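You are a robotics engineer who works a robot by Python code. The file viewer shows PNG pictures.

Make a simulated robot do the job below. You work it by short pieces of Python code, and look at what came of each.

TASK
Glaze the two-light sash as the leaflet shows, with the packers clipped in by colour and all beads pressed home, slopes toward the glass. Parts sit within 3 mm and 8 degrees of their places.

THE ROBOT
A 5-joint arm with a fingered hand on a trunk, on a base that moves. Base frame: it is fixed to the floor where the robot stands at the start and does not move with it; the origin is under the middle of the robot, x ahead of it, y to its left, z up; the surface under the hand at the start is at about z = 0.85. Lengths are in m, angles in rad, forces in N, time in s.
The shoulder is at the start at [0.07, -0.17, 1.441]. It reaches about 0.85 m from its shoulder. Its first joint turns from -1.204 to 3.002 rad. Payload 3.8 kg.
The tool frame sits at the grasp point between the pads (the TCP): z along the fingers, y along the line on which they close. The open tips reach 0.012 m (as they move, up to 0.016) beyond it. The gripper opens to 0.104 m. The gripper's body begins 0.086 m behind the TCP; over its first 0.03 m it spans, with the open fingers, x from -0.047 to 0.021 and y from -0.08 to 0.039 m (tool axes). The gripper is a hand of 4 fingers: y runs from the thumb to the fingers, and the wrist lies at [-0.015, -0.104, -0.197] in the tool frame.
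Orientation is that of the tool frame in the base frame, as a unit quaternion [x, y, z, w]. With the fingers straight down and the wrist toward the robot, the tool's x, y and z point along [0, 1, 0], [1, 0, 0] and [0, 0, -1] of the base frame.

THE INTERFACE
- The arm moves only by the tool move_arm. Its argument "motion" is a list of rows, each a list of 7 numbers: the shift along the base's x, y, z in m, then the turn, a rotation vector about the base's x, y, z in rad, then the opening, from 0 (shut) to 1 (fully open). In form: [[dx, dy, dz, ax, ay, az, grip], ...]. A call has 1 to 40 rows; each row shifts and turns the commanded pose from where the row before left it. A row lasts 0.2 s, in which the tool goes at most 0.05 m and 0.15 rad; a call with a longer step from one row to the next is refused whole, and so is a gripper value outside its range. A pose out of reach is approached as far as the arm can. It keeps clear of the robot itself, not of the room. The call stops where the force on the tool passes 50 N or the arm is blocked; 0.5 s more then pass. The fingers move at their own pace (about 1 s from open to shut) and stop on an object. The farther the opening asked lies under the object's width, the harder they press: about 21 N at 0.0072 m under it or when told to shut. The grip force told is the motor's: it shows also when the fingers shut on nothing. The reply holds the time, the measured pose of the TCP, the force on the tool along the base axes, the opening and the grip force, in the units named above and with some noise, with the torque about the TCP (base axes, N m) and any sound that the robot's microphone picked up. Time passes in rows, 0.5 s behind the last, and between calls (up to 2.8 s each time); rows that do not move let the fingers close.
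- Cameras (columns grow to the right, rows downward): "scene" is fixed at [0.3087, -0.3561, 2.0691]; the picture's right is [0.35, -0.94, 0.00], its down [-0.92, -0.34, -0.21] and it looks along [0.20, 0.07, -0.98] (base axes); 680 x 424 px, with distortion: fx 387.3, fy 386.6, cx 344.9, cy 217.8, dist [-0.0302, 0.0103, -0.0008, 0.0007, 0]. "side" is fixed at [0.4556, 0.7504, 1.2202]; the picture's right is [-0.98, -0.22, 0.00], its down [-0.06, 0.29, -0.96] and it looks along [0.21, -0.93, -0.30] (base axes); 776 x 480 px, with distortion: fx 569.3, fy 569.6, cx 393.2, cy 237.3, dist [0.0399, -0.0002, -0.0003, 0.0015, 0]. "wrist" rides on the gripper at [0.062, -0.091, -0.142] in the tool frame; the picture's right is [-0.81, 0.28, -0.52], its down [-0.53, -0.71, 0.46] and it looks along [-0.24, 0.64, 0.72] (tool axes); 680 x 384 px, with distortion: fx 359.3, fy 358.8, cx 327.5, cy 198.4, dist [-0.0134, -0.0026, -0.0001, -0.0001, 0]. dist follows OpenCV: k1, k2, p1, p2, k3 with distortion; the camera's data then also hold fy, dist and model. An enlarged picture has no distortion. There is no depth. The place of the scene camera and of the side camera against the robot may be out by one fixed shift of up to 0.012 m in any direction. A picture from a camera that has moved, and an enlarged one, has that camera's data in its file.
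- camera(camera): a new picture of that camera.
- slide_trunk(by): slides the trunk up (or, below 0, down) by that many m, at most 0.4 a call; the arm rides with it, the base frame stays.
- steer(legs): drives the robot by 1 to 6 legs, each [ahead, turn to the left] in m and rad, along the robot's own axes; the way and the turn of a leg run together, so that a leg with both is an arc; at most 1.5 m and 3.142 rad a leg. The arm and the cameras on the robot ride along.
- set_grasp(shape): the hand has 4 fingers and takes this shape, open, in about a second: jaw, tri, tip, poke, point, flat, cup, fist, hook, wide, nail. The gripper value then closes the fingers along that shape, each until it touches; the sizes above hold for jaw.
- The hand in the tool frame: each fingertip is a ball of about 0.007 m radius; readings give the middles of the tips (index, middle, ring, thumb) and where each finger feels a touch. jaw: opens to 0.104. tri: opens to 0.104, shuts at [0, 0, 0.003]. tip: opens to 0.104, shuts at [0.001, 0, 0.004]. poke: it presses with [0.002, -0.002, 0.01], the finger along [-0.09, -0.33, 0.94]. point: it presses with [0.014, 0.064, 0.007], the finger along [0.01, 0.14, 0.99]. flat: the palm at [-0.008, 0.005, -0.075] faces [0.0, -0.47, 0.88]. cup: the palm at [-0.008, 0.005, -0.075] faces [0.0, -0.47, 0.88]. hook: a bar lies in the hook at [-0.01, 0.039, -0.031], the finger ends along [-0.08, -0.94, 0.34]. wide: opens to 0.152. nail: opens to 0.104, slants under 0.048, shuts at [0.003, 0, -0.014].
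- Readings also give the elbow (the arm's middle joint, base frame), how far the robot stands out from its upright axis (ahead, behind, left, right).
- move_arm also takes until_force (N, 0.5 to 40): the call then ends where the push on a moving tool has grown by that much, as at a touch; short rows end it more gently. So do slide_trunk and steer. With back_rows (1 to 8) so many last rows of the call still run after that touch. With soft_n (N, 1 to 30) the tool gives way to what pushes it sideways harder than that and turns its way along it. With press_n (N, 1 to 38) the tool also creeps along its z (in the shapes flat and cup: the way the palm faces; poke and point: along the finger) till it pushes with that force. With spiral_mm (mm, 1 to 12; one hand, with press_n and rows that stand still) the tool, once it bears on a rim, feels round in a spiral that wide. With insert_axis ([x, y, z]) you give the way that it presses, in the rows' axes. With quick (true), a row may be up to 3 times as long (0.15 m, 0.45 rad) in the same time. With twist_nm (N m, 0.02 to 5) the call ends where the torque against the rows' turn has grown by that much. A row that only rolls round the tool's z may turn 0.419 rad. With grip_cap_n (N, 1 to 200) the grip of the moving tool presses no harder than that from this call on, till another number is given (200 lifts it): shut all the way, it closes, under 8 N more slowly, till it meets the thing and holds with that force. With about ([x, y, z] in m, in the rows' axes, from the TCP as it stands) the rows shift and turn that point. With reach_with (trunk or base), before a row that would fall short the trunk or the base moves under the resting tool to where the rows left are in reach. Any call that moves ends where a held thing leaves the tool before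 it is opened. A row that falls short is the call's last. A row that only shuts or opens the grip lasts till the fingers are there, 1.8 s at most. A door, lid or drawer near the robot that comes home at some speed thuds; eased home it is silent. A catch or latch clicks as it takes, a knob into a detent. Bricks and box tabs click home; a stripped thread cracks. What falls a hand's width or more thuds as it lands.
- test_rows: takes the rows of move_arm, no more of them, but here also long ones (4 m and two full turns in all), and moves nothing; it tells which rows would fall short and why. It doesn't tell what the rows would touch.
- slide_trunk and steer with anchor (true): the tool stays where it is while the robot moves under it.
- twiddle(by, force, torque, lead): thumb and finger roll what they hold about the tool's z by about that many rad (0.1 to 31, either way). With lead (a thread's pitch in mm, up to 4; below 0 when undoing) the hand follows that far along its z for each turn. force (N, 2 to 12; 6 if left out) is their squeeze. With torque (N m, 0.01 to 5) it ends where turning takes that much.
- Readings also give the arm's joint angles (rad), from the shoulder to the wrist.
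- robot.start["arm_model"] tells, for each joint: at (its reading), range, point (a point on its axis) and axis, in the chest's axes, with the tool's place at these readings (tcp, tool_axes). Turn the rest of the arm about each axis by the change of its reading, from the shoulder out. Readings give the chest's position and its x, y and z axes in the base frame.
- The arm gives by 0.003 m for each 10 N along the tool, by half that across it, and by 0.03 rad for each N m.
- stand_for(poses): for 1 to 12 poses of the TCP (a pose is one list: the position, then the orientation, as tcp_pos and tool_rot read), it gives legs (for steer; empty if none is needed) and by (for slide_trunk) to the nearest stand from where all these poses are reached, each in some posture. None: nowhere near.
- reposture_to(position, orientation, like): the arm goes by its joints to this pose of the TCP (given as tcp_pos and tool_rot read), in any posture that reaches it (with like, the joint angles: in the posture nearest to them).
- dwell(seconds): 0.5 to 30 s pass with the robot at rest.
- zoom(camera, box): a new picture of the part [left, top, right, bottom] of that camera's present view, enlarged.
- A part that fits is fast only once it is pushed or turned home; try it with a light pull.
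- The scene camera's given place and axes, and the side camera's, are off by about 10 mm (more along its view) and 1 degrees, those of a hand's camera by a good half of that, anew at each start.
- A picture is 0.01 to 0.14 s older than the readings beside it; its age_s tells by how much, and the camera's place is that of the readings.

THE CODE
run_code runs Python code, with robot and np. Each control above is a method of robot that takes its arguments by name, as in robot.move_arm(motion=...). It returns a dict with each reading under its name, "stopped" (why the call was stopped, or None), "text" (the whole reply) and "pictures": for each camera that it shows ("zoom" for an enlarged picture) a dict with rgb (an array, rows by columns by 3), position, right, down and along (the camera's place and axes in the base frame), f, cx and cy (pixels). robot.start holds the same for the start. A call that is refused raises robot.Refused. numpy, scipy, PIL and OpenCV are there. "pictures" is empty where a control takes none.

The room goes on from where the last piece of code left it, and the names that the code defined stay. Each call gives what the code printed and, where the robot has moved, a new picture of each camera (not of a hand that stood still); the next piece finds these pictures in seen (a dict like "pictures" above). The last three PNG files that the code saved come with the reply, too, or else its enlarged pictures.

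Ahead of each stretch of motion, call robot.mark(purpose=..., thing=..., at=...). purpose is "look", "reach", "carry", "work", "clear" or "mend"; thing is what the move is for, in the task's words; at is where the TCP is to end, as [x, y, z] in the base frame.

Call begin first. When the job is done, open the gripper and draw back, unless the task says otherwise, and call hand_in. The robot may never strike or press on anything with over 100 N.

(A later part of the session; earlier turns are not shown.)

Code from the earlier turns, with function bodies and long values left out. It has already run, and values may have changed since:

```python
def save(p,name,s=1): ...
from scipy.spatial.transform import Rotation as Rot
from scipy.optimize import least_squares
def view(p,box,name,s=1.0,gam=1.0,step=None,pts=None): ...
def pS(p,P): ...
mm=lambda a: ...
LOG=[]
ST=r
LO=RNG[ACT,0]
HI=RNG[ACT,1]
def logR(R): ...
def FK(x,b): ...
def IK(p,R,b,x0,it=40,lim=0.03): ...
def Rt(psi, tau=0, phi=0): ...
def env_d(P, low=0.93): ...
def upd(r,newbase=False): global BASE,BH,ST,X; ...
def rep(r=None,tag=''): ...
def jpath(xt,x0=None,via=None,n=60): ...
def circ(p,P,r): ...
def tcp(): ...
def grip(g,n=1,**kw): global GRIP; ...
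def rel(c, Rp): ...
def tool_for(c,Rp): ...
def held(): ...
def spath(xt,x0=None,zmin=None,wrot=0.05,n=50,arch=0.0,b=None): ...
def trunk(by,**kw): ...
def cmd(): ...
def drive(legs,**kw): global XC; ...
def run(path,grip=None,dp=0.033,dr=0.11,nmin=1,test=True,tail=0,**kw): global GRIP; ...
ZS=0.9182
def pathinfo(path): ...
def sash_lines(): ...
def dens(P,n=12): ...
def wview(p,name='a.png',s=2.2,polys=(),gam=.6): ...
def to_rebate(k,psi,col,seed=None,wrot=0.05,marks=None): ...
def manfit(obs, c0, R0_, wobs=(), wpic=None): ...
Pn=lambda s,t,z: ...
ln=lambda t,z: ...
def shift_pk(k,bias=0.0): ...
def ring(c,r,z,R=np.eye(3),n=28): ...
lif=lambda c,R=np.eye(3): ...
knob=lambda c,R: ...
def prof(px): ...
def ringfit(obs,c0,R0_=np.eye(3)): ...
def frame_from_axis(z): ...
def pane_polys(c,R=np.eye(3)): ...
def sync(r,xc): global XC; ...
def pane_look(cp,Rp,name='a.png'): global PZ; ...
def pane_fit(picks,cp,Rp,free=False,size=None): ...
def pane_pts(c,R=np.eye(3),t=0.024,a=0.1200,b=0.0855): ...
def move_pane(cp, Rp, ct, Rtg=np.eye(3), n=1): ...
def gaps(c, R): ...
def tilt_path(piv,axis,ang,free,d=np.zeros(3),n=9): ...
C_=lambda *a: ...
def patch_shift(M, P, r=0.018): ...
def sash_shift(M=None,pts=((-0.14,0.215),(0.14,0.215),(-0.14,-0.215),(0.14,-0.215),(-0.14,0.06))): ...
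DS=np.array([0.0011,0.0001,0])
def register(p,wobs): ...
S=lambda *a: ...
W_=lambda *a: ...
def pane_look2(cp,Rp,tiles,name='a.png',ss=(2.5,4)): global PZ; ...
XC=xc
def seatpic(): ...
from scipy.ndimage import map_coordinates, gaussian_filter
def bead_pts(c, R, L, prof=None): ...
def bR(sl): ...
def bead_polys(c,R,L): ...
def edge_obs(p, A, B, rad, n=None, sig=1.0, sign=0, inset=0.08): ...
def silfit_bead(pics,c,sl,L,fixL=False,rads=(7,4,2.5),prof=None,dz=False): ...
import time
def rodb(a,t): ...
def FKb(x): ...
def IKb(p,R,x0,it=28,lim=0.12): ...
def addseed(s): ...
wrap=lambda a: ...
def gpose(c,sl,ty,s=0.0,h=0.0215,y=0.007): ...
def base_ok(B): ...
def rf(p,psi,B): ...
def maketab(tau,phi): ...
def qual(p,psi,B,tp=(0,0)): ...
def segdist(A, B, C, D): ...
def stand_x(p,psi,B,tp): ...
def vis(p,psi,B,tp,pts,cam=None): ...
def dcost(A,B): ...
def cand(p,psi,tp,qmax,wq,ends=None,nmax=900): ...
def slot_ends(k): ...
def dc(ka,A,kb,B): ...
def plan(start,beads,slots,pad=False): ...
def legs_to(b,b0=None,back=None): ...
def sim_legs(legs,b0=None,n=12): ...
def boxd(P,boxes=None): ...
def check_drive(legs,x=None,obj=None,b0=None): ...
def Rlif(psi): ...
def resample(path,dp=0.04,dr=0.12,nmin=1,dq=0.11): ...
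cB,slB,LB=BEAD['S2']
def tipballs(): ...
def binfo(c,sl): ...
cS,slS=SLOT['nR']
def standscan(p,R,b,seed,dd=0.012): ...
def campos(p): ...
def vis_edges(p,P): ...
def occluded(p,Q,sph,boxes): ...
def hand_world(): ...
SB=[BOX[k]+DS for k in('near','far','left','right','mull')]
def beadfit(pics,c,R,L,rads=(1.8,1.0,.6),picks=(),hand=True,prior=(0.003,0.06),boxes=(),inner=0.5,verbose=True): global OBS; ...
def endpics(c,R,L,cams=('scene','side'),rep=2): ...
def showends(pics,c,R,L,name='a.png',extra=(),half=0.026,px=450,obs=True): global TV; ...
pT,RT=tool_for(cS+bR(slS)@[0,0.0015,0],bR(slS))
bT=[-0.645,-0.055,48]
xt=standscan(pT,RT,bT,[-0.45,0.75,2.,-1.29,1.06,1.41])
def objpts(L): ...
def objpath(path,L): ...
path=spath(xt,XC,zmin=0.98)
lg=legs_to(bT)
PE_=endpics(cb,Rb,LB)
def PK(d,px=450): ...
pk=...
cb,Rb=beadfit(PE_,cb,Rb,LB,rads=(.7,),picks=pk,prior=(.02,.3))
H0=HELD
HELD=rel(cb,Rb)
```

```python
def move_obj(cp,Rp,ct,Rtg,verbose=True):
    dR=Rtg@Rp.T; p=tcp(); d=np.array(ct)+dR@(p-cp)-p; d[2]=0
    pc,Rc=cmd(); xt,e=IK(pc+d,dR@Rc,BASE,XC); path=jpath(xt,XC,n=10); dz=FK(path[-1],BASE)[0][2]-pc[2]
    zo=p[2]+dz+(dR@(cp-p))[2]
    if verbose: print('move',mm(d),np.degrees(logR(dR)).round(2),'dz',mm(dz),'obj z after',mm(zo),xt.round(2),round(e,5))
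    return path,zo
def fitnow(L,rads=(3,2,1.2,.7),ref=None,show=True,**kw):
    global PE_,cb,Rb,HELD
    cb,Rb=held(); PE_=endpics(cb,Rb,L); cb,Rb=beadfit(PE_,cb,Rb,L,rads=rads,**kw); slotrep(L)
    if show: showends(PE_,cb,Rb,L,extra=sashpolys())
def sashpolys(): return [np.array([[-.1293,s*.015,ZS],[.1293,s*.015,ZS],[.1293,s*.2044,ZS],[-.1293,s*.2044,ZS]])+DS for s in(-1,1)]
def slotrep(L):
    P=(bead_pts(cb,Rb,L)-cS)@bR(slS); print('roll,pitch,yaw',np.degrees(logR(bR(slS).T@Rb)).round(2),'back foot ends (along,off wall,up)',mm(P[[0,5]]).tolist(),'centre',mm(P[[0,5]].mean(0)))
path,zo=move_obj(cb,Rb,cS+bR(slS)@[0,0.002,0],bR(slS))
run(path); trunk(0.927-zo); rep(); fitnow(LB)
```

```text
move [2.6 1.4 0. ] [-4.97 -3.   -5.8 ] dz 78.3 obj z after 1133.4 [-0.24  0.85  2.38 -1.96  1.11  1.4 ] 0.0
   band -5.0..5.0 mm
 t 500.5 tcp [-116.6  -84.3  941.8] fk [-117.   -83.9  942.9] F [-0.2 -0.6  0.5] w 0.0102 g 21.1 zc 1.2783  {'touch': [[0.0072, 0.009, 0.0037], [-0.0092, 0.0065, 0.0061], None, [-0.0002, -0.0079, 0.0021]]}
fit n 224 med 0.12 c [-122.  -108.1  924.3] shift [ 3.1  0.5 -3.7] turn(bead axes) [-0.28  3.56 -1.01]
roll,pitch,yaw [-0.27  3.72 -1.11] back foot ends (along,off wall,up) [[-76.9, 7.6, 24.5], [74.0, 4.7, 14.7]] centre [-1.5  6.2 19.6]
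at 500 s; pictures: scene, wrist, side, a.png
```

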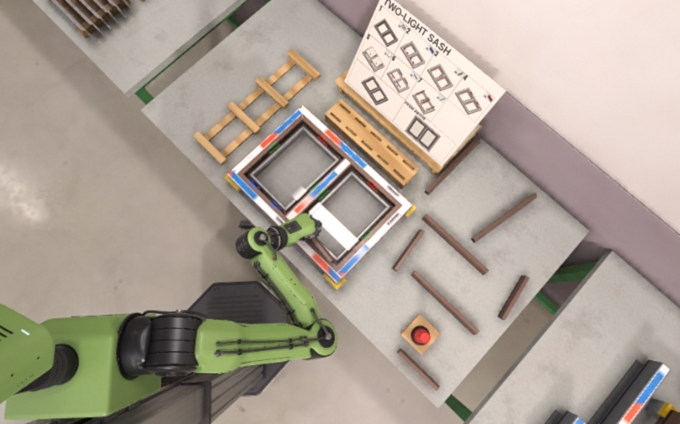

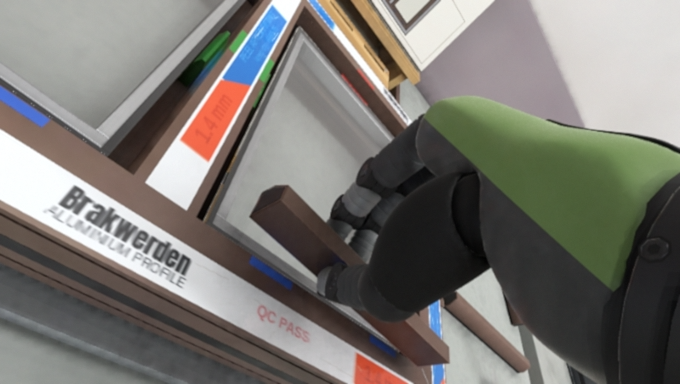

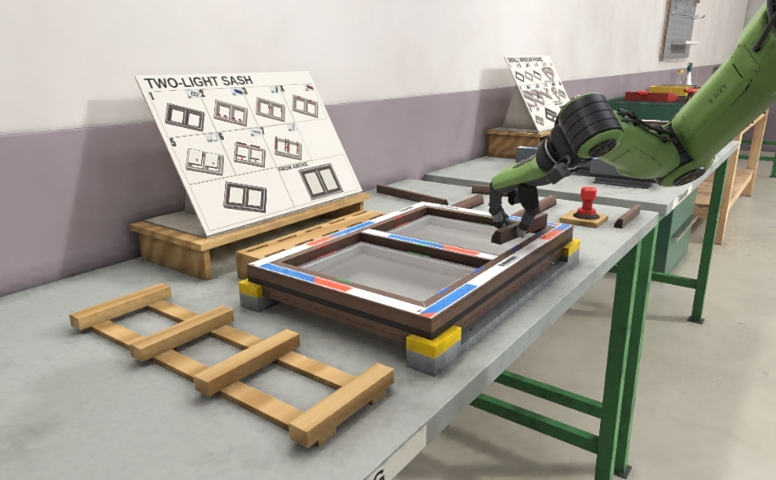

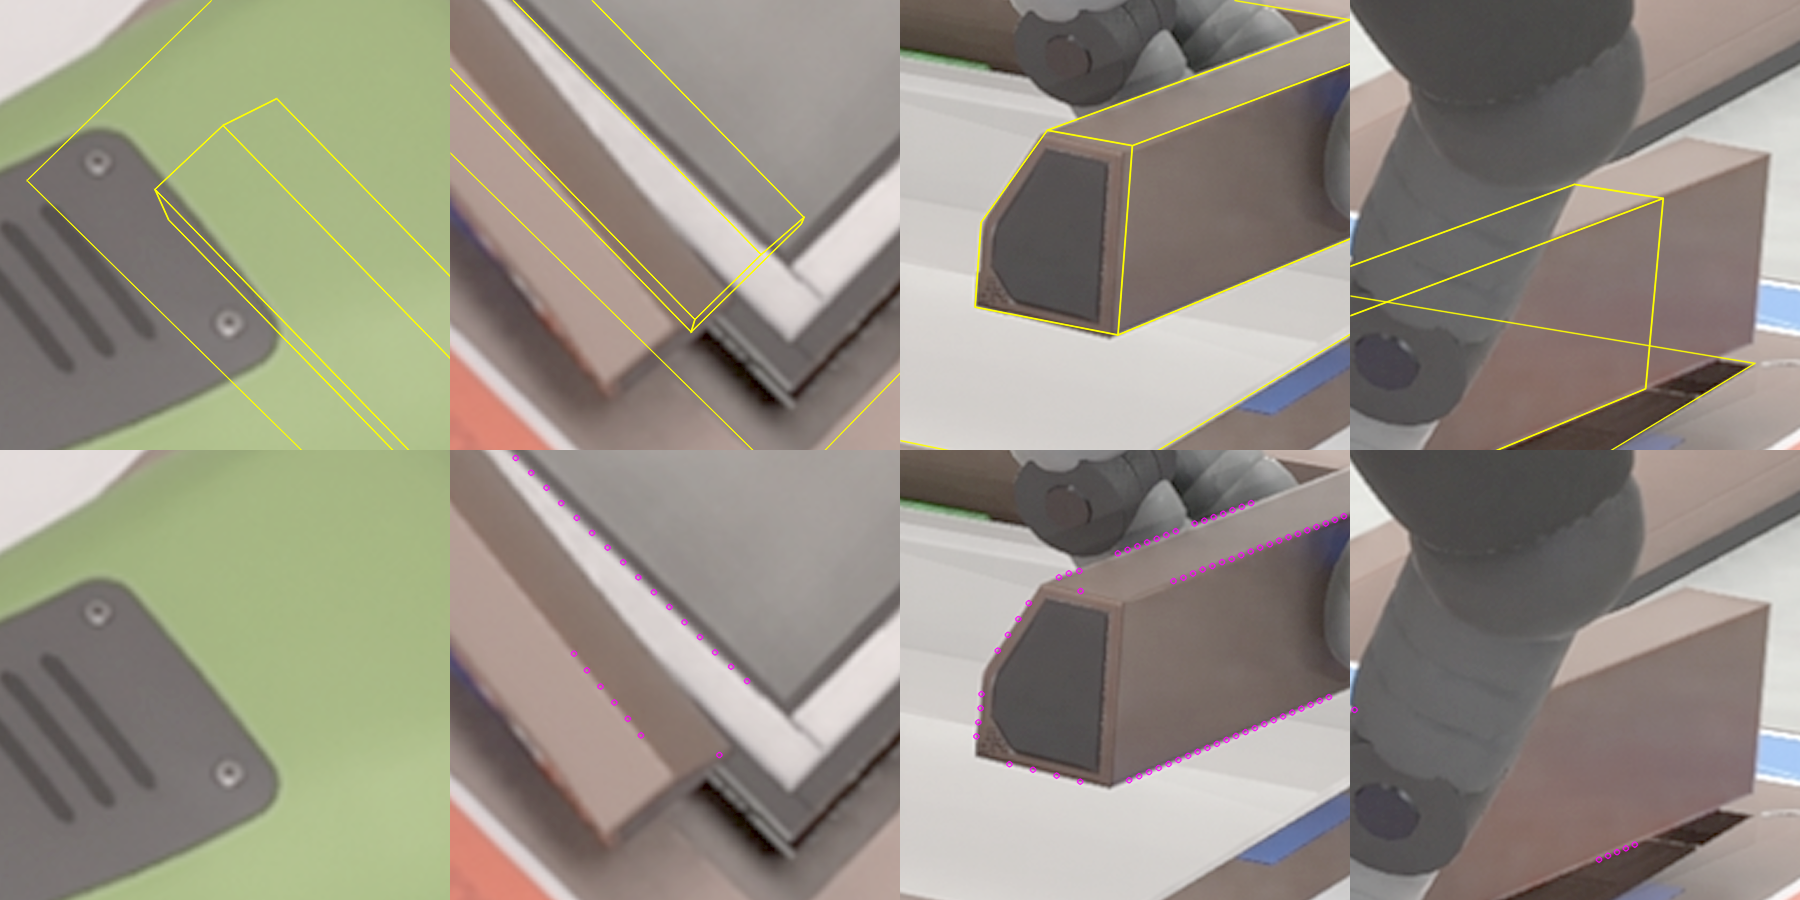

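```python
pk=PK([(1,6,607,388),(1,7,672,326),(1,8,729,298),(2,0,1110,337),(2,1,1125,153),(2,2,1043,136),(2,3,982,223),(2,4,976,305),(3,6,1771,154),(3,7,1687,139),(3,5,1753,342)])
cb,Rb=beadfit(PE_,cb,Rb,LB,rads=(.7,),picks=pk,prior=(.02,.3)); showends(PE_,cb,Rb,LB,extra=sashpolys()); slotrep(LB)
H1=HELD; HELD=rel(cb,Rb); print(mm(HELD[0]),np.degrees(logR(H0[1].T@HELD[1])).round(1)); print(ST['fingertips']); binfo(cS,slS); print(X.round(2),mm(FK(X,BASE)[3]))
```

```text
fit n 401 med 0.13 c [-127.7 -108.2  927.7] shift [-5.7 -0.1  3.4] turn(bead axes) [ 1.98 -3.05 -5.03]
roll,pitch,yaw [ 1.51  0.64 -6.19] back foot ends (along,off wall,up) [[-76.5, 8.6, 24.0], [73.8, -7.7, 22.1]] centre [-1.4  0.5 23. ]
[-20.3 -10.8  19.7] [-1.6  5.1  0.6]
[[0.0068, 0.0121, 0.0052], [-0.0102, 0.0108, 0.0033], [-0.0243, -0.0042, -0.0668], [-0.0004, -0.0132, 0.002]]
tips in bead frame [[-29.3, 24.9, 31.8], [-13.7, 21.5, 38.1], [-25.4, -1.3, 33.6]] tcp [-25.5  11.4  37.7]
[-0.23  0.84  2.38 -1.96  1.11  1.28] [[-524.2  -65.9 1278.4]
 [-473.7 -113.1 1278.4]
 [-304.1 -303.  1051.8]
 [-241.7  -33.8 1121.7]
 [-204.6  -49.  1084.1]]
at 500 s; pictures: a.png
```

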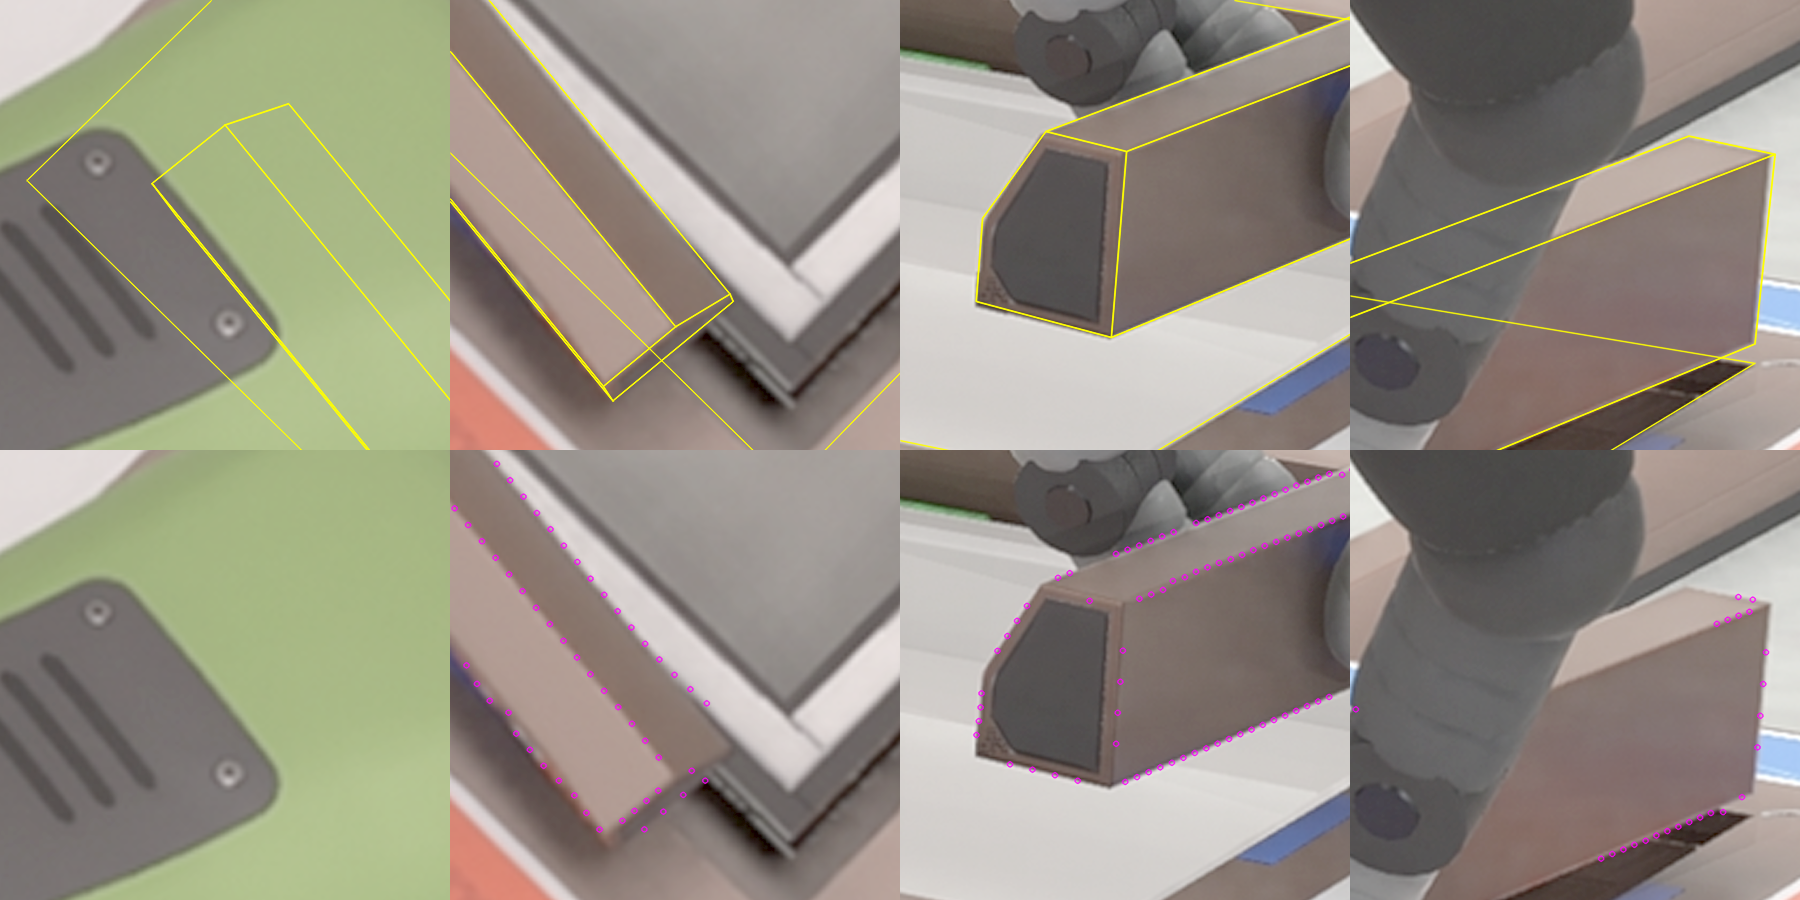

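```python
for l in LOG[-32:]:
    f=np.array(l['fingertips'])*1000; print(l['time_s'],f[[0,1,3]].round(1).tolist(),l['gripper_width'],l['finger_force'])
```

```text
426.1 [[8.2, 29.5, 4.4], [-9.2, 29.1, 4.7], [-0.8, -29.7, 3.4]] 0.0424 0.1
427.0 [[8.2, 29.5, 4.4], [-9.2, 29.1, 4.7], [-0.8, -29.7, 3.4]] 0.0424 0.0
428.7 [[8.7, 9.6, 1.9], [-8.9, 9.8, 4.3], [0.3, -20.9, 3.6]] 0.0154 21.1
430.4 [[9.2, 11.3, 4.0], [-8.9, 9.8, 4.3], [-0.7, -18.7, 3.0]] 0.0112 21.2
432.6 [[10.0, 10.2, 3.4], [-8.9, 9.8, 4.3], [-0.7, -18.7, 3.0]] 0.0111 21.2
436.5 [[9.4, 10.7, 4.1], [-10.3, 9.0, 4.4], [-0.7, -18.7, 3.0]] 0.0111 21.1
439.4 [[8.6, 10.1, 3.8], [-10.3, 9.0, 4.4], [-0.9, -17.4, 2.6]] 0.0116 20.7
441.6 [[8.6, 10.1, 3.8], [-10.3, 9.0, 4.4], [-0.9, -17.4, 2.6]] 0.0116 21.1
445.4 [[8.9, 10.3, 3.0], [-10.3, 9.0, 4.4], [-0.5, -19.0, 2.8]] 0.0128 20.5
446.1 [[8.9, 10.3, 3.0], [-10.3, 9.0, 4.4], [-0.5, -19.0, 2.8]] 0.0128 21.1
447.7 [[10.4, 10.8, 4.0], [-8.4, 8.3, 4.2], [0.4, -17.9, 1.8]] 0.0113 20.3
448.7 [[10.4, 10.8, 4.0], [-8.4, 8.3, 4.2], [0.0, -17.6, 3.5]] 0.0106 20.4
449.4 [[10.4, 10.8, 4.0], [-9.1, 9.5, 2.9], [0.0, -17.6, 3.5]] 0.0108 21.0
451.3 [[10.3, 10.1, 2.7], [-8.3, 9.7, 3.3], [1.8, -18.1, 2.0]] 0.0123 21.3
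452.5 [[9.8, 8.5, 2.8], [-8.6, 9.1, 4.4], [0.4, -19.6, 2.1]] 0.0115 20.8
456.7 [[9.8, 8.5, 2.8], [-8.6, 9.1, 4.4], [0.8, -18.3, 2.6]] 0.0112 21.5
458.3 [[6.6, 9.7, 3.3], [-9.8, 8.5, 3.1], [1.0, -19.4, 2.6]] 0.0123 21.4
459.8 [[6.6, 9.7, 3.3], [-10.0, 9.4, 2.6], [-1.2, -17.9, 2.5]] 0.0123 20.5
461.8 [[6.6, 9.7, 3.3], [-10.0, 9.4, 2.6], [-1.7, -18.1, 1.9]] 0.0123 20.3
463.5 [[7.0, 9.1, 2.8], [-10.0, 9.4, 2.6], [-3.0, -19.0, 1.9]] 0.0125 20.4
465.0 [[9.7, 35.1, 4.7], [-9.0, 35.3, 2.4], [-0.1, -36.5, 3.9]] 0.0563 0.2
466.3 [[9.7, 35.1, 4.7], [-9.0, 35.3, 2.4], [-0.1, -36.5, 3.9]] 0.0565 0.1
468.4 [[9.7, 35.1, 4.7], [-9.0, 35.3, 2.4], [-0.1, -36.5, 3.9]] 0.0565 0.1
471.3 [[9.0, 27.9, 4.6], [-9.2, 28.7, 2.8], [0.1, -29.8, 3.1]] 0.0419 0.1
473.6 [[9.0, 27.9, 4.6], [-9.2, 28.7, 2.8], [0.1, -29.8, 3.1]] 0.0419 0.0
475.7 [[9.0, 27.9, 4.6], [-9.2, 28.7, 2.8], [0.1, -29.8, 3.1]] 0.0419 0.0
477.8 [[9.8, 11.8, 4.7], [-10.2, 11.3, 3.7], [0.1, -13.5, 3.3]] 0.0091 21.4
481.3 [[7.6, 12.8, 4.7], [-10.4, 10.5, 2.9], [0.1, -13.5, 3.3]] 0.009 20.9
486.5 [[9.4, 11.7, 5.2], [-9.0, 12.3, 3.1], [-1.2, -13.8, 2.8]] 0.0087 20.7
495.8 [[10.6, 12.1, 4.1], [-9.0, 12.3, 3.1], [-1.3, -13.9, 2.9]] 0.0092 21.3
497.6 [[7.6, 13.2, 5.3], [-10.3, 10.9, 3.2], [-0.1, -13.8, 2.3]] 0.0096 21.0
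500.5 [[6.8, 12.1, 5.2], [-10.2, 10.8, 3.3], [-0.4, -13.2, 2.0]] 0.0102 21.1
at 500 s; pictures: none, as the robot has not moved
```

```python
def fix_obj(cp,Rp,ct,Rtg,w=(0.002,0.1,0.1),wz=1.0,verbose=True):
    # trunk fixed: best arm posture for the held bead; w weighs roll, pitch, yaw; wz the height
    pc,Rc=cmd(); p=tcp(); h=Rc.T@(cp-p); Rh=Rc.T@Rp
    def ob(q): pp,RR=FK(np.r_[q,XC[5]],BASE)[:2]; return p+(pp-pc)+RR@h,RR@Rh
    def f(q): c,R=ob(q); return np.r_[(c-ct)*[1,1,wz],np.array(w)*logR(Rtg.T@R)]
    s=least_squares(f,np.clip(XC[:5],LO+.021,HI-.021),bounds=(LO+.02,HI-.02)); c,R=ob(s.x); path=jpath(np.r_[s.x,XC[5]],XC,n=10)
    if verbose: print('q',s.x.round(2),'err',mm(c-ct),'rot err',np.degrees(logR(Rtg.T@R)).round(2),'tcp move',mm(FK(path[-1],BASE)[0]-pc),'zmin',mm(min(bead_pts(*ob(x[:5]),LB)[:,2].min() for x in path)))
    return path
ct=cS+bR(slS)@[0,0.003,0.022]
for w,wz in(((0.002,.1,.1),1),((.1,.002,.1),1),((.1,.1,.1),0.001),((.02,.05,.1),1)): fix_obj(cb,Rb,ct,bR(slS),w,wz)
```

```text
q [-0.31  0.9   2.41 -1.86  1.12] err [-0.  0. -0.] rot err [ 2.92 -0.   -0.  ] tcp move [-0.5 -0.2 -1.1] zmin 926.7
q [-0.24  0.84  2.38 -1.92  0.99] err [-0.  0. -0.] rot err [ 0.   -3.28 -0.  ] tcp move [ 0.3  0.6 -3. ] zmin 922.4
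q [-0.32  0.85  2.34 -1.79  1.08] err [ -0.    0.  -27.7] rot err [ 0. -0. -0.] tcp move [  0.3  -0.2 -29.2] zmin 899.0
q [-0.31  0.9   2.41 -1.87  1.1 ] err [-0.   0.1 -0. ] rot err [ 2.62 -0.35 -0.03] tcp move [-0.4 -0.  -1.4] zmin 926.2
at 500 s; pictures: none, as the robot has not moved
```

```python
path=fix_obj(cb,Rb,ct,bR(slS),(.02,.05,.1),1); run(path,nmin=4); rep(); fitnow(LB,rads=(2,1.2,.7)); print(ST['fingertips'])
```

```text
q [-0.31  0.9   2.41 -1.87  1.1 ] err [-0.   0.1 -0. ] rot err [ 2.62 -0.35 -0.03] tcp move [-0.4 -0.  -1.4] zmin 926.2
   band -5.0..5.0 mm
 t 501.5 tcp [-117.   -84.5  941.7] fk [-117.   -84.3  942.1] F [ 0.1 -0.4 -0.1] w 0.0091 g 20.9 zc 1.279  {'touch': [[0.0109, 0.0067, 0.0034], [-0.0095, 0.0092, 0.0081], None, [-0.0009, -0.0088, 0.0027]]}
fit n 131 med 0.15 c [-124.5 -109.5  927.4] shift [ 0.5  0.4 -0.1] turn(bead axes) [ 0.13 -0.11  0.3 ]
roll,pitch,yaw [ 2.88 -0.5   0.41] back foot ends (along,off wall,up) [[-75.7, 3.2, 22.0], [75.5, 4.3, 23.4]] centre [-0.1  3.7 22.7]
[[0.0105, 0.0095, 0.0041], [-0.0089, 0.013, 0.0041], [-0.0243, -0.0042, -0.0668], [-0.0022, -0.0144, 0.0029]]
at 501 s; pictures: scene, wrist, side, a.png
```

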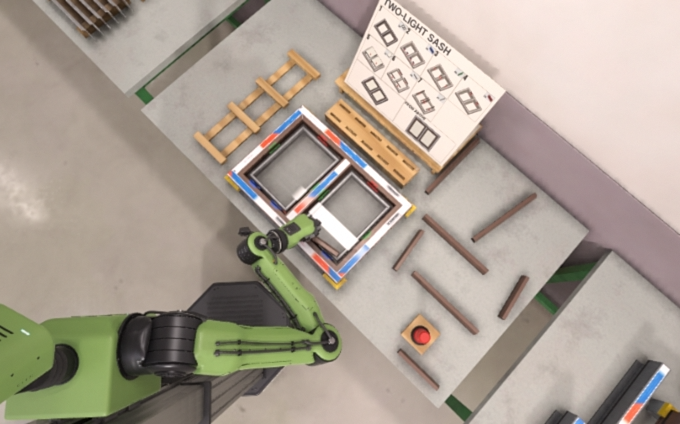

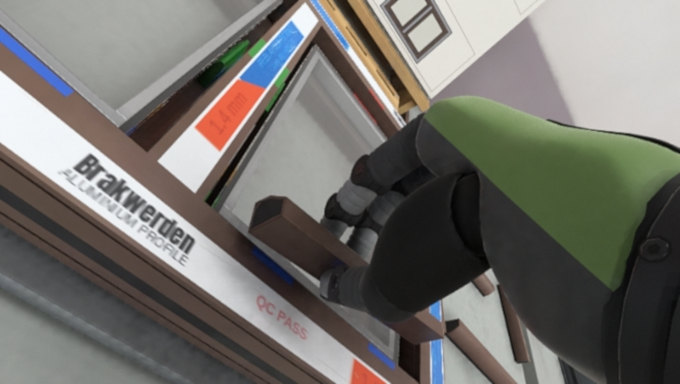

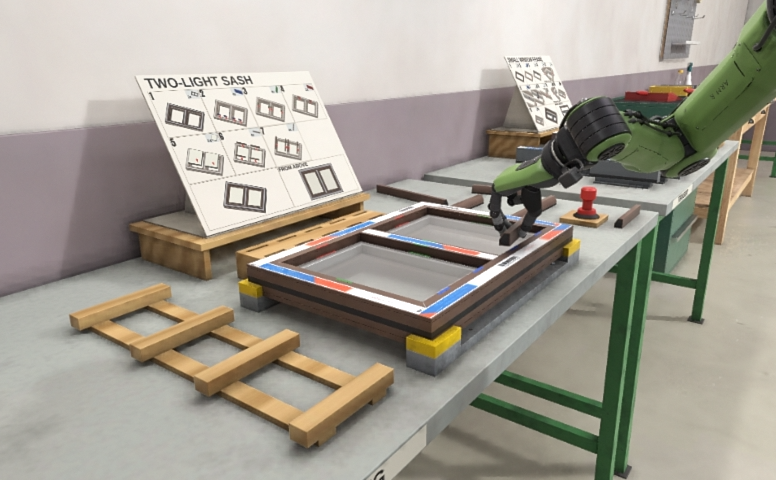

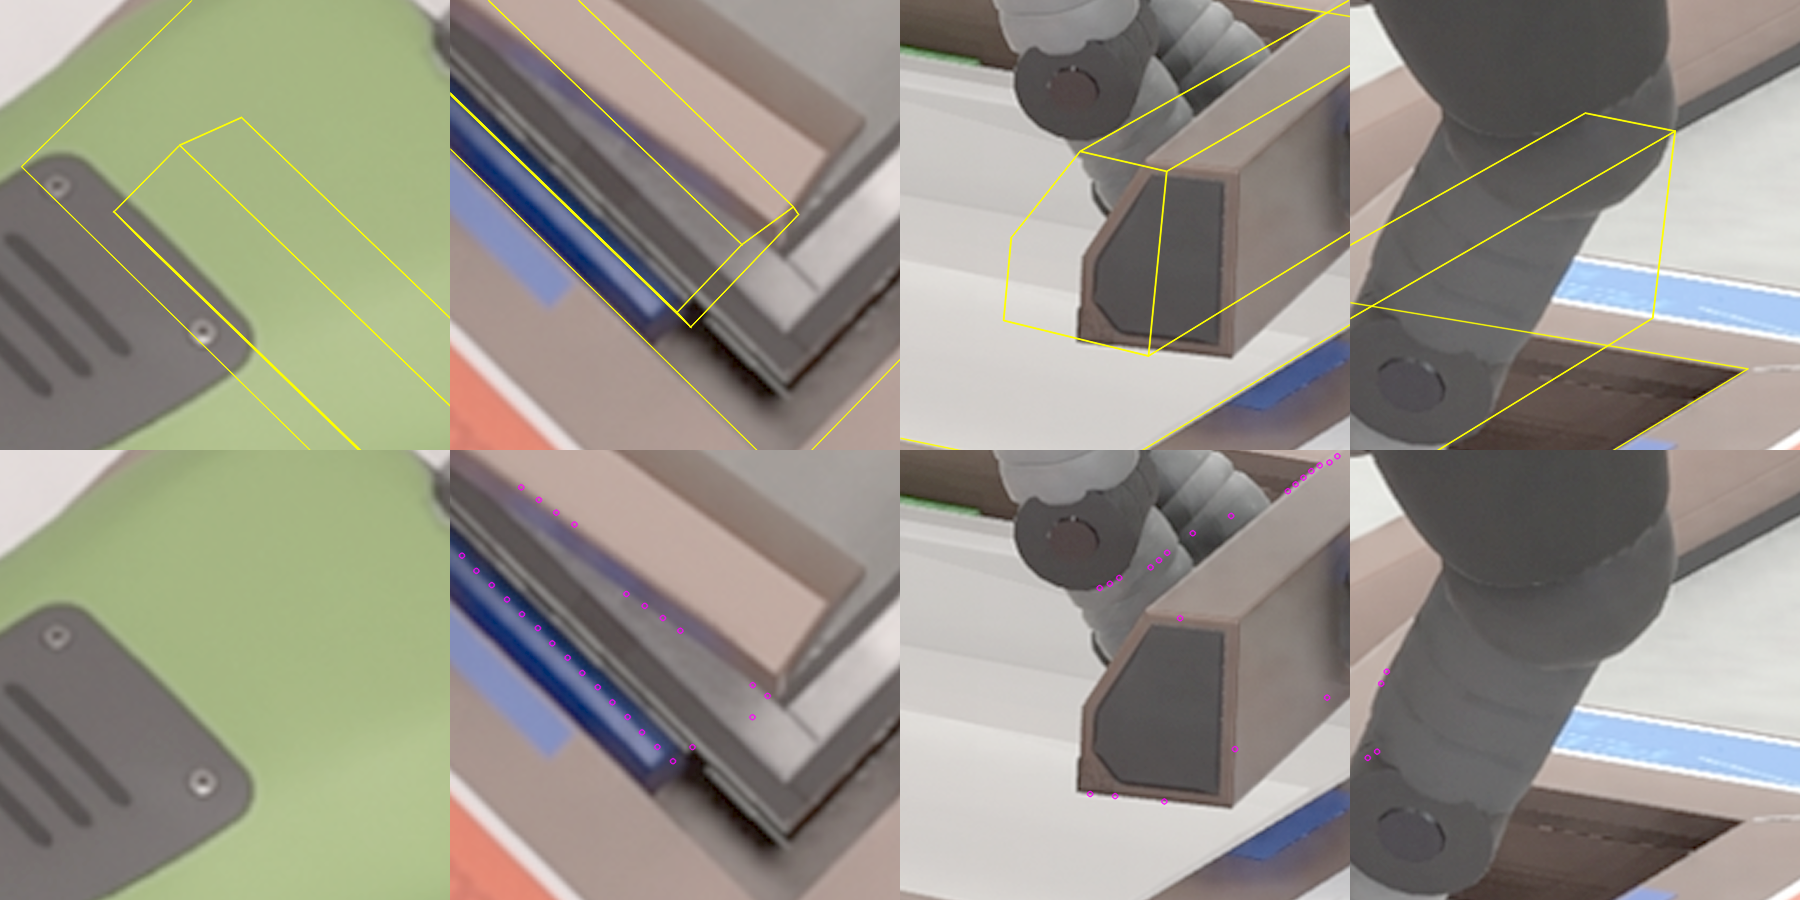

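```python
ims=[]
for i in range(4):
    r=robot.dwell(seconds=0.5); upd(r); f=np.array(r['fingertips'])*1000; print(r['time_s'],f[[0,1,3]].round(1).tolist(),r['gripper_width'],r['finger_force'])
    ims.append(view(robot.camera(camera='wrist')['pictures']['wrist'],[230,160,470,384],None,2,.7,20))
save(np.hstack(ims),'a.png')
```

```text
502.0 [[12.5, 10.5, 3.5], [-8.9, 13.0, 4.1], [-0.8, -14.0, 2.7]] 0.0085 21.3
502.5 [[12.5, 10.5, 3.5], [-8.9, 13.0, 4.1], [-0.8, -14.0, 2.7]] 0.0084 21.3
503.0 [[7.9, 12.8, 3.6], [-9.3, 11.4, 2.5], [0.7, -14.4, 2.9]] 0.0087 21.1
503.5 [[6.2, 11.3, 4.1], [-8.6, 10.1, 3.5], [1.9, -14.5, 2.8]] 0.0087 21.1
at 504 s; pictures: scene, wrist, side, a.png
```

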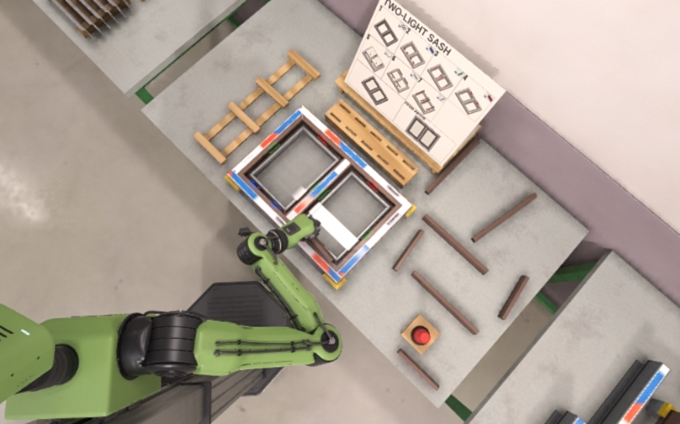

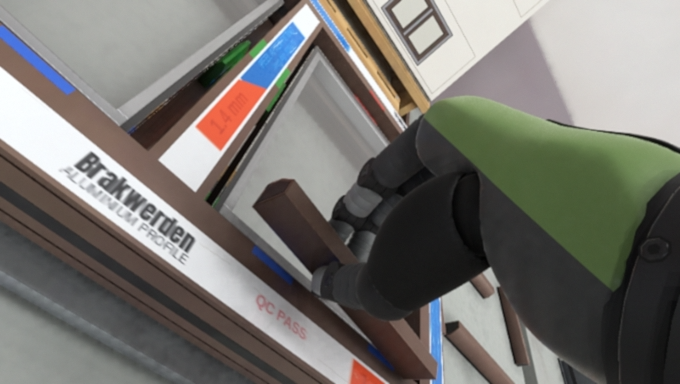

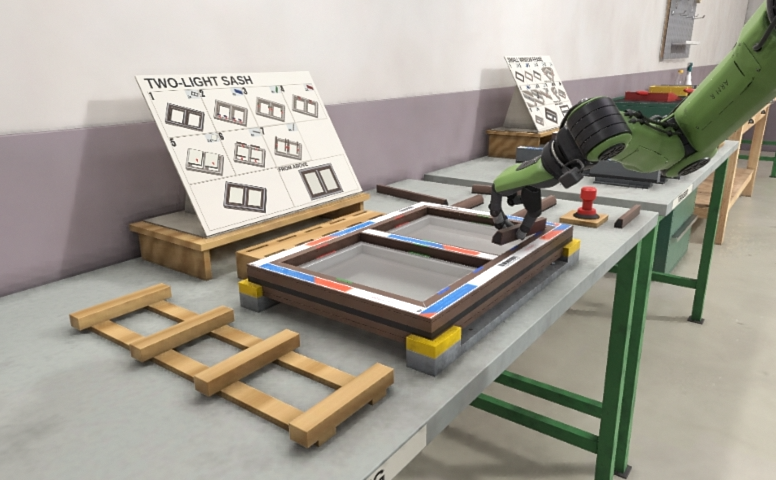

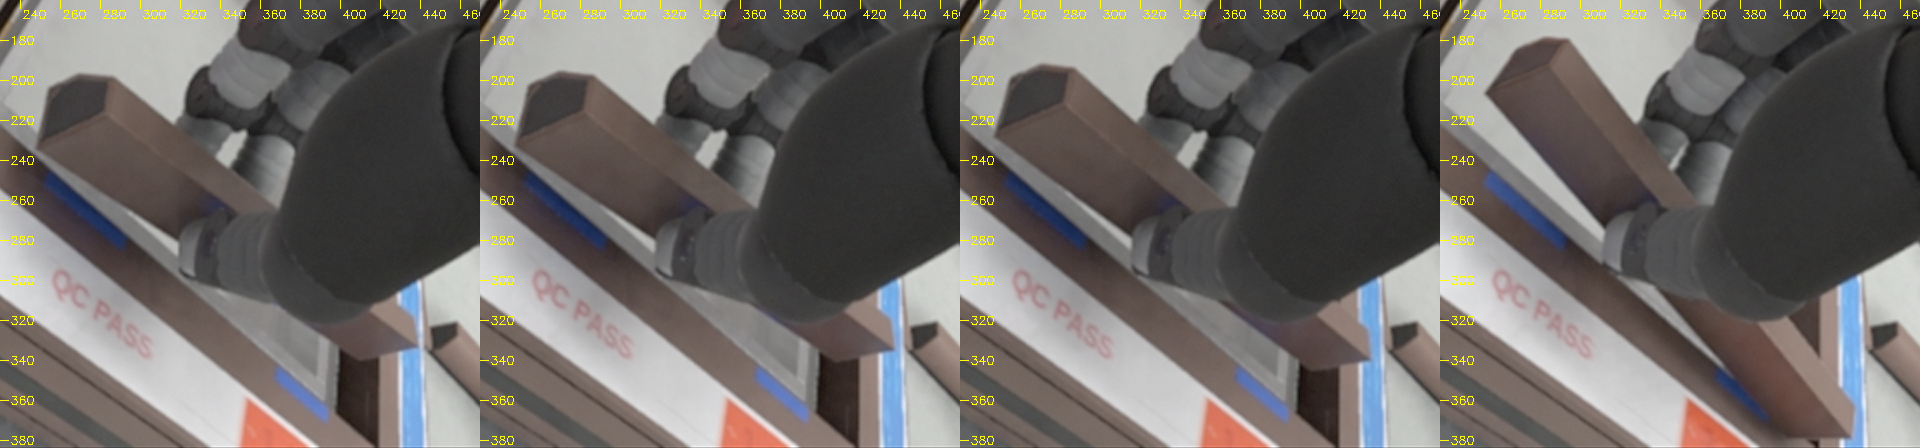

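```python
def wtile(): return view(robot.camera(camera='wrist')['pictures']['wrist'],[230,160,470,384],None,1.6,.7,20)
def ft(r): f=np.array(r['fingertips'])*1000; print(r['time_s'],f[[0,1,3]].round(1).tolist(),r['gripper_width'],r['finger_force'])
ft(grip(0.0,n=2,grip_cap_n=8)); ims=[wtile()]
for i in range(4):
    r=robot.dwell(seconds=0.6); upd(r); ft(r); ims.append(wtile())
save(np.hstack(ims),'a.png')
```

```text
505.1 [[9.3, 11.7, 4.3], [-8.4, 12.1, 4.2], [0.1, -15.2, 2.8]] 0.0097 8.3
505.7 [[9.3, 11.7, 4.3], [-8.4, 12.1, 4.2], [0.1, -15.2, 2.8]] 0.0093 7.5
506.3 [[9.3, 11.7, 4.3], [-8.4, 12.1, 4.2], [0.1, -15.2, 2.8]] 0.0093 8.1
506.9 [[9.3, 11.7, 4.3], [-8.4, 12.1, 4.2], [0.1, -15.2, 2.8]] 0.0093 7.6
507.5 [[9.9, 11.6, 4.2], [-8.4, 12.1, 4.2], [1.3, -14.9, 2.8]] 0.0089 7.6
at 508 s; pictures: scene, wrist, side, a.png
```

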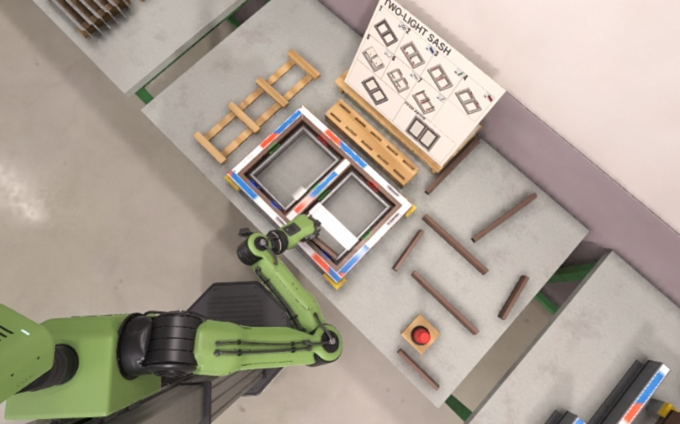

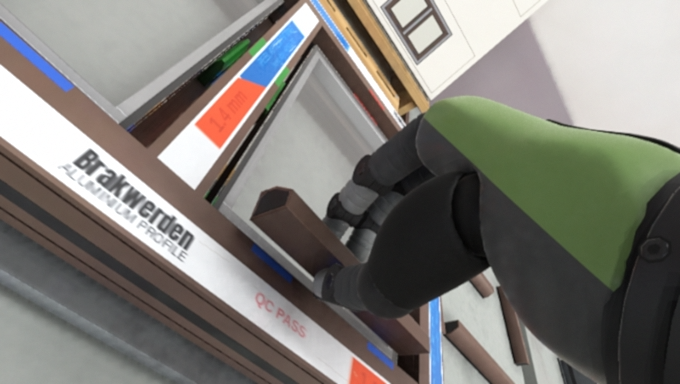

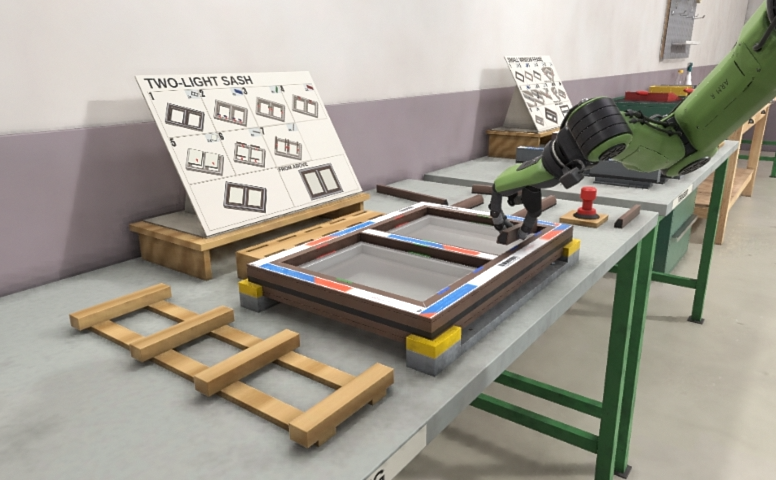

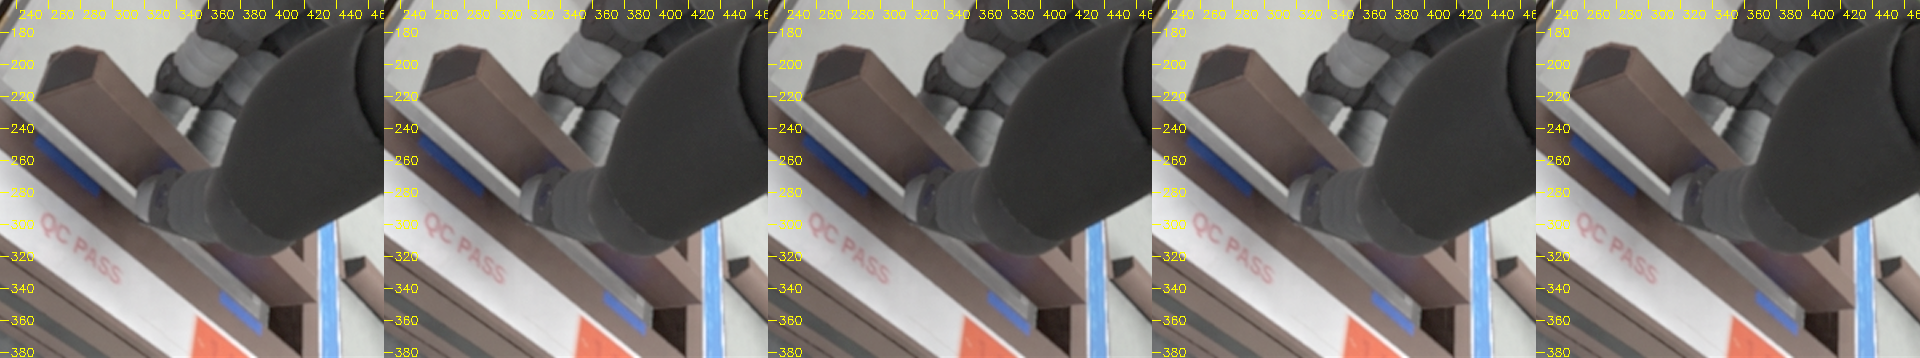

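```python
def gradmaps(p,sig):
    k=('g',round(sig,2))
    if k not in p:
        im=p['rgb'].astype(np.float32)**0.7; p[k]=(np.stack([gaussian_filter(im[...,c],sig,order=(0,1)) for c in range(3)],-1)*sig,np.stack([gaussian_filter(im[...,c],sig,order=(1,0)) for c in range(3)],-1)*sig)
    return p[k]
def search(pics,c,R,L,piv=None,sd=(1.5,1.5,1.5,3,4,5),seed=0,hand=True,boxes=(),N=1500):
    piv=tcp() if piv is None else piv; rg=np.random.default_rng(seed); sph=hand_world() if hand else None
    P=bead_pts(c,R,L); Pl=(P-piv)@R; S_=[]
    for p in pics:
        A=[];B=[];W=[]
        for i,j,sil in vis_edges(p,P):
            long=j-i==5
            for t in (np.linspace(.01,.99,24) if long else (.25,.5,.75)):
                Q=P[i]+t*(P[j]-P[i]); q=pS(p,Q)[0]; H_,W_=p['rgb'].shape[:2]
                if 0<q[0]<W_ and 0<q[1]<H_ and not occluded(p,Q,sph,SB+list(boxes)):
                    a=Pl[i]+t*(Pl[j]-Pl[i]); e=Pl[j]-Pl[i]; A.append(a); B.append(a+e/np.linalg.norm(e)*.001); W.append((1 if sil else .5)*(1 if long else 2))
        if A: S_.append((p,np.array(A),np.array(B),np.array(W),circ(p,c,.001)[1]))
    sd=np.r_[np.array(sd[:3])/1000,np.radians(sd[3:])]
    def score(Xs,sig):
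        Rs=R@Rot.from_rotvec(Xs[:,3:]).as_matrix(); ts=piv+Xs[:,:3]@R.T; tot=0
        for p,A,B,W,ppm in S_:
            a=pS(p,(np.einsum('nij,kj->nki',Rs,A)+ts[:,None]).reshape(-1,3)); b=pS(p,(np.einsum('nij,kj->nki',Rs,B)+ts[:,None]).reshape(-1,3)); d=b-a; d/=np.linalg.norm(d,axis=1)[:,None]
            gx_,gy_=gradmaps(p,max(1.0,sig*ppm)); H_,W_=gx_.shape[:2]; xi=np.clip(np.round(a[:,0]).astype(int),0,W_-1); yi=np.clip(np.round(a[:,1]).astype(int),0,H_-1)
            gn=np.linalg.norm(-d[:,1:]*gx_[yi,xi]+d[:,:1]*gy_[yi,xi],axis=1); gt=np.linalg.norm(d[:,:1]*gx_[yi,xi]+d[:,1:]*gy_[yi,xi],axis=1)
            tot=tot+(np.tanh(np.maximum(gn-1.5*gt,0)/1.5).reshape(len(Xs),-1)*W).sum(1)
        return tot/sum(s[3].sum() for s in S_)-0.004*((Xs/sd)**2).sum(1)
    Xs=rg.normal(size=(4*N,6))*sd
    for it,(sig,jit) in enumerate(((1.0,.3),(0.8,.22),(0.6,.15),(0.5,.1),(.4,.06),(.3,.04),(.3,.02))):
        sc=score(Xs,sig); k=np.argsort(-sc)[:max(5,120>>it)]; E=Xs[k]; best=E[0]; Xs=np.r_[E,E[rg.integers(len(E),size=N)]+rg.normal(size=(N,6))*sd*jit]
    Rn=R@Rot.from_rotvec(best[3:]).as_matrix(); cn=piv+R@best[:3]+Rn@R.T@(c-piv); print('search',sc.max().round(3),mm(best[:3]),np.degrees(best[3:]).round(1)); return cn,Rn
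def fitnow(L,show=True,sd=(1.5,1.5,1.5,3,4,5),boxes=(),keep=True):
    global PE_,cb,Rb,HELD
    cb,Rb=held(); PE_=endpics(cb,Rb,L); cb,Rb=search(PE_,cb,Rb,L,sd=sd,boxes=boxes); cb,Rb=beadfit(PE_,cb,Rb,L,rads=(1.0,.6),boxes=boxes); slotrep(L)
    if keep: HELD=rel(cb,Rb)
    if show: showends(PE_,cb,Rb,L,extra=sashpolys())
t0=time.time(); fitnow(LB); print(time.time()-t0); binfo(cS,slS)
```

```text
search 0.827 [ 1.1 -0.4 -2.1] [-1.6  6.2  4.3]
fit n 366 med 0.07 c [-123.6 -110.4  921.7] shift [ 0.4 -0.1  0. ] turn(bead axes) [1.32 0.13 0.15]
roll,pitch,yaw [2.38 5.79 4.6 ] back foot ends (along,off wall,up) [[-74.2, -1.6, 24.5], [75.8, 10.8, 9.6]] centre [ 0.8  4.6 17. ]
29.83533787727356
tips in bead frame [[-33.5, 22.9, 30.0], [-16.1, 23.1, 35.5], [-24.9, -3.6, 30.0]] tcp [-24.9  10.9  35.8]
at 508 s; pictures: a.png
```

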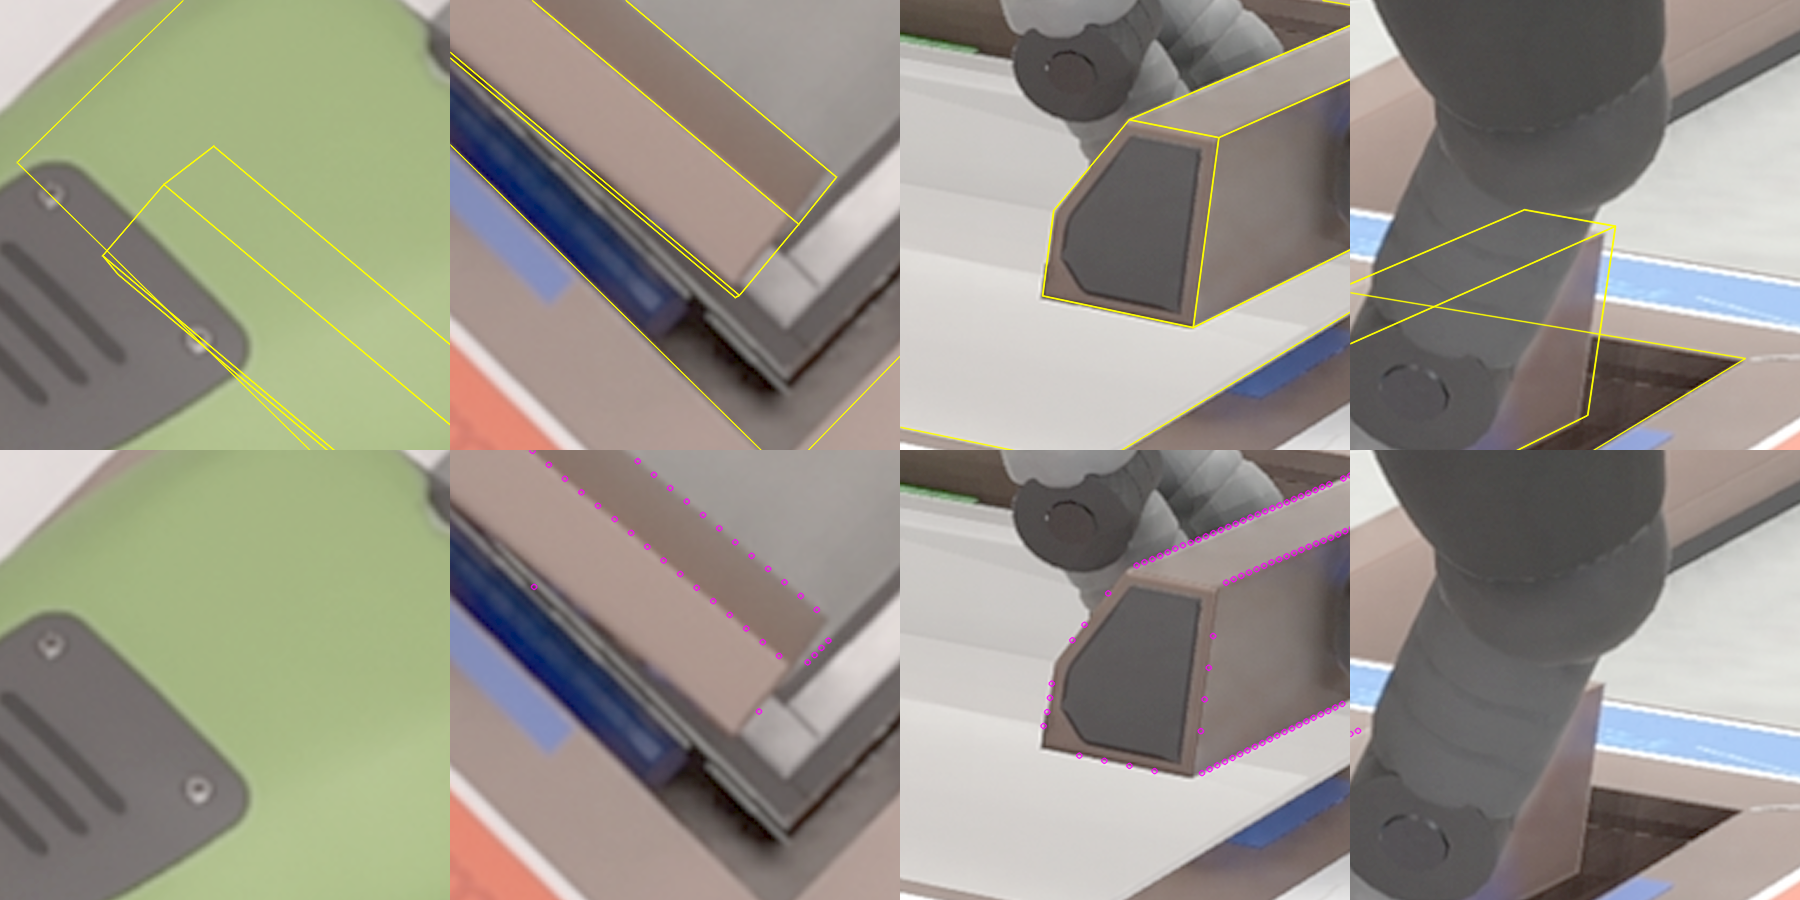

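```python
Rtg=bR(slS)@Rot.from_euler('xy',[2,5.8],degrees=True).as_matrix()
ct=cS+bR(slS)@[1.2e-3,0.0035,0.017]
path=fix_obj(cb,Rb,ct,Rtg,(.02,.05,.1),1); run(path,nmin=3); rep(); fitnow(LB,sd=(1,1,1,2,2,3)); ft(ST); binfo(cS,slS)
```

```text
q [-0.24  0.85  2.38 -1.94  1.09] err [ 0. -0.  0.] rot err [-0.59  0.09  0.  ] tcp move [ 1.3 -1.1 -0.1] zmin 913.9
   band -5.0..5.0 mm
 t 508.5 tcp [-116.   -85.5  942.1] fk [-115.7  -85.3  942.4] F [-0.5 -0.6 -0.4] w 0.0089 g 7.6 zc 1.2791  {'touch': [[0.0091, 0.0077, 0.0038], [-0.0072, 0.0068, 0.0064], None, [0.0014, -0.0093, 0.0041]]}
search 0.867 [-1.9 -0.3 -0.6] [1.4 0.4 0.6]
fit n 395 med 0.08 c [-124.5 -108.4  923.1] shift [-0.1 -0.   0.2] turn(bead axes) [-0.28  0.02 -0.1 ]
roll,pitch,yaw [2.27 6.16 0.14] back foot ends (along,off wall,up) [[-76.4, 3.4, 26.5], [73.9, 4.1, 10.3]] centre [-1.2  3.7 18.4]
508.5 [[9.9, 11.6, 4.2], [-8.4, 12.1, 4.2], [1.3, -14.9, 2.8]] 0.0089 7.6
tips in bead frame [[-31.6, 25.0, 31.9], [-14.2, 23.9, 37.4], [-25.3, -2.1, 32.5]] tcp [-24.2  12.4  37.6]
at 509 s; pictures: scene, wrist, side, a.png
```

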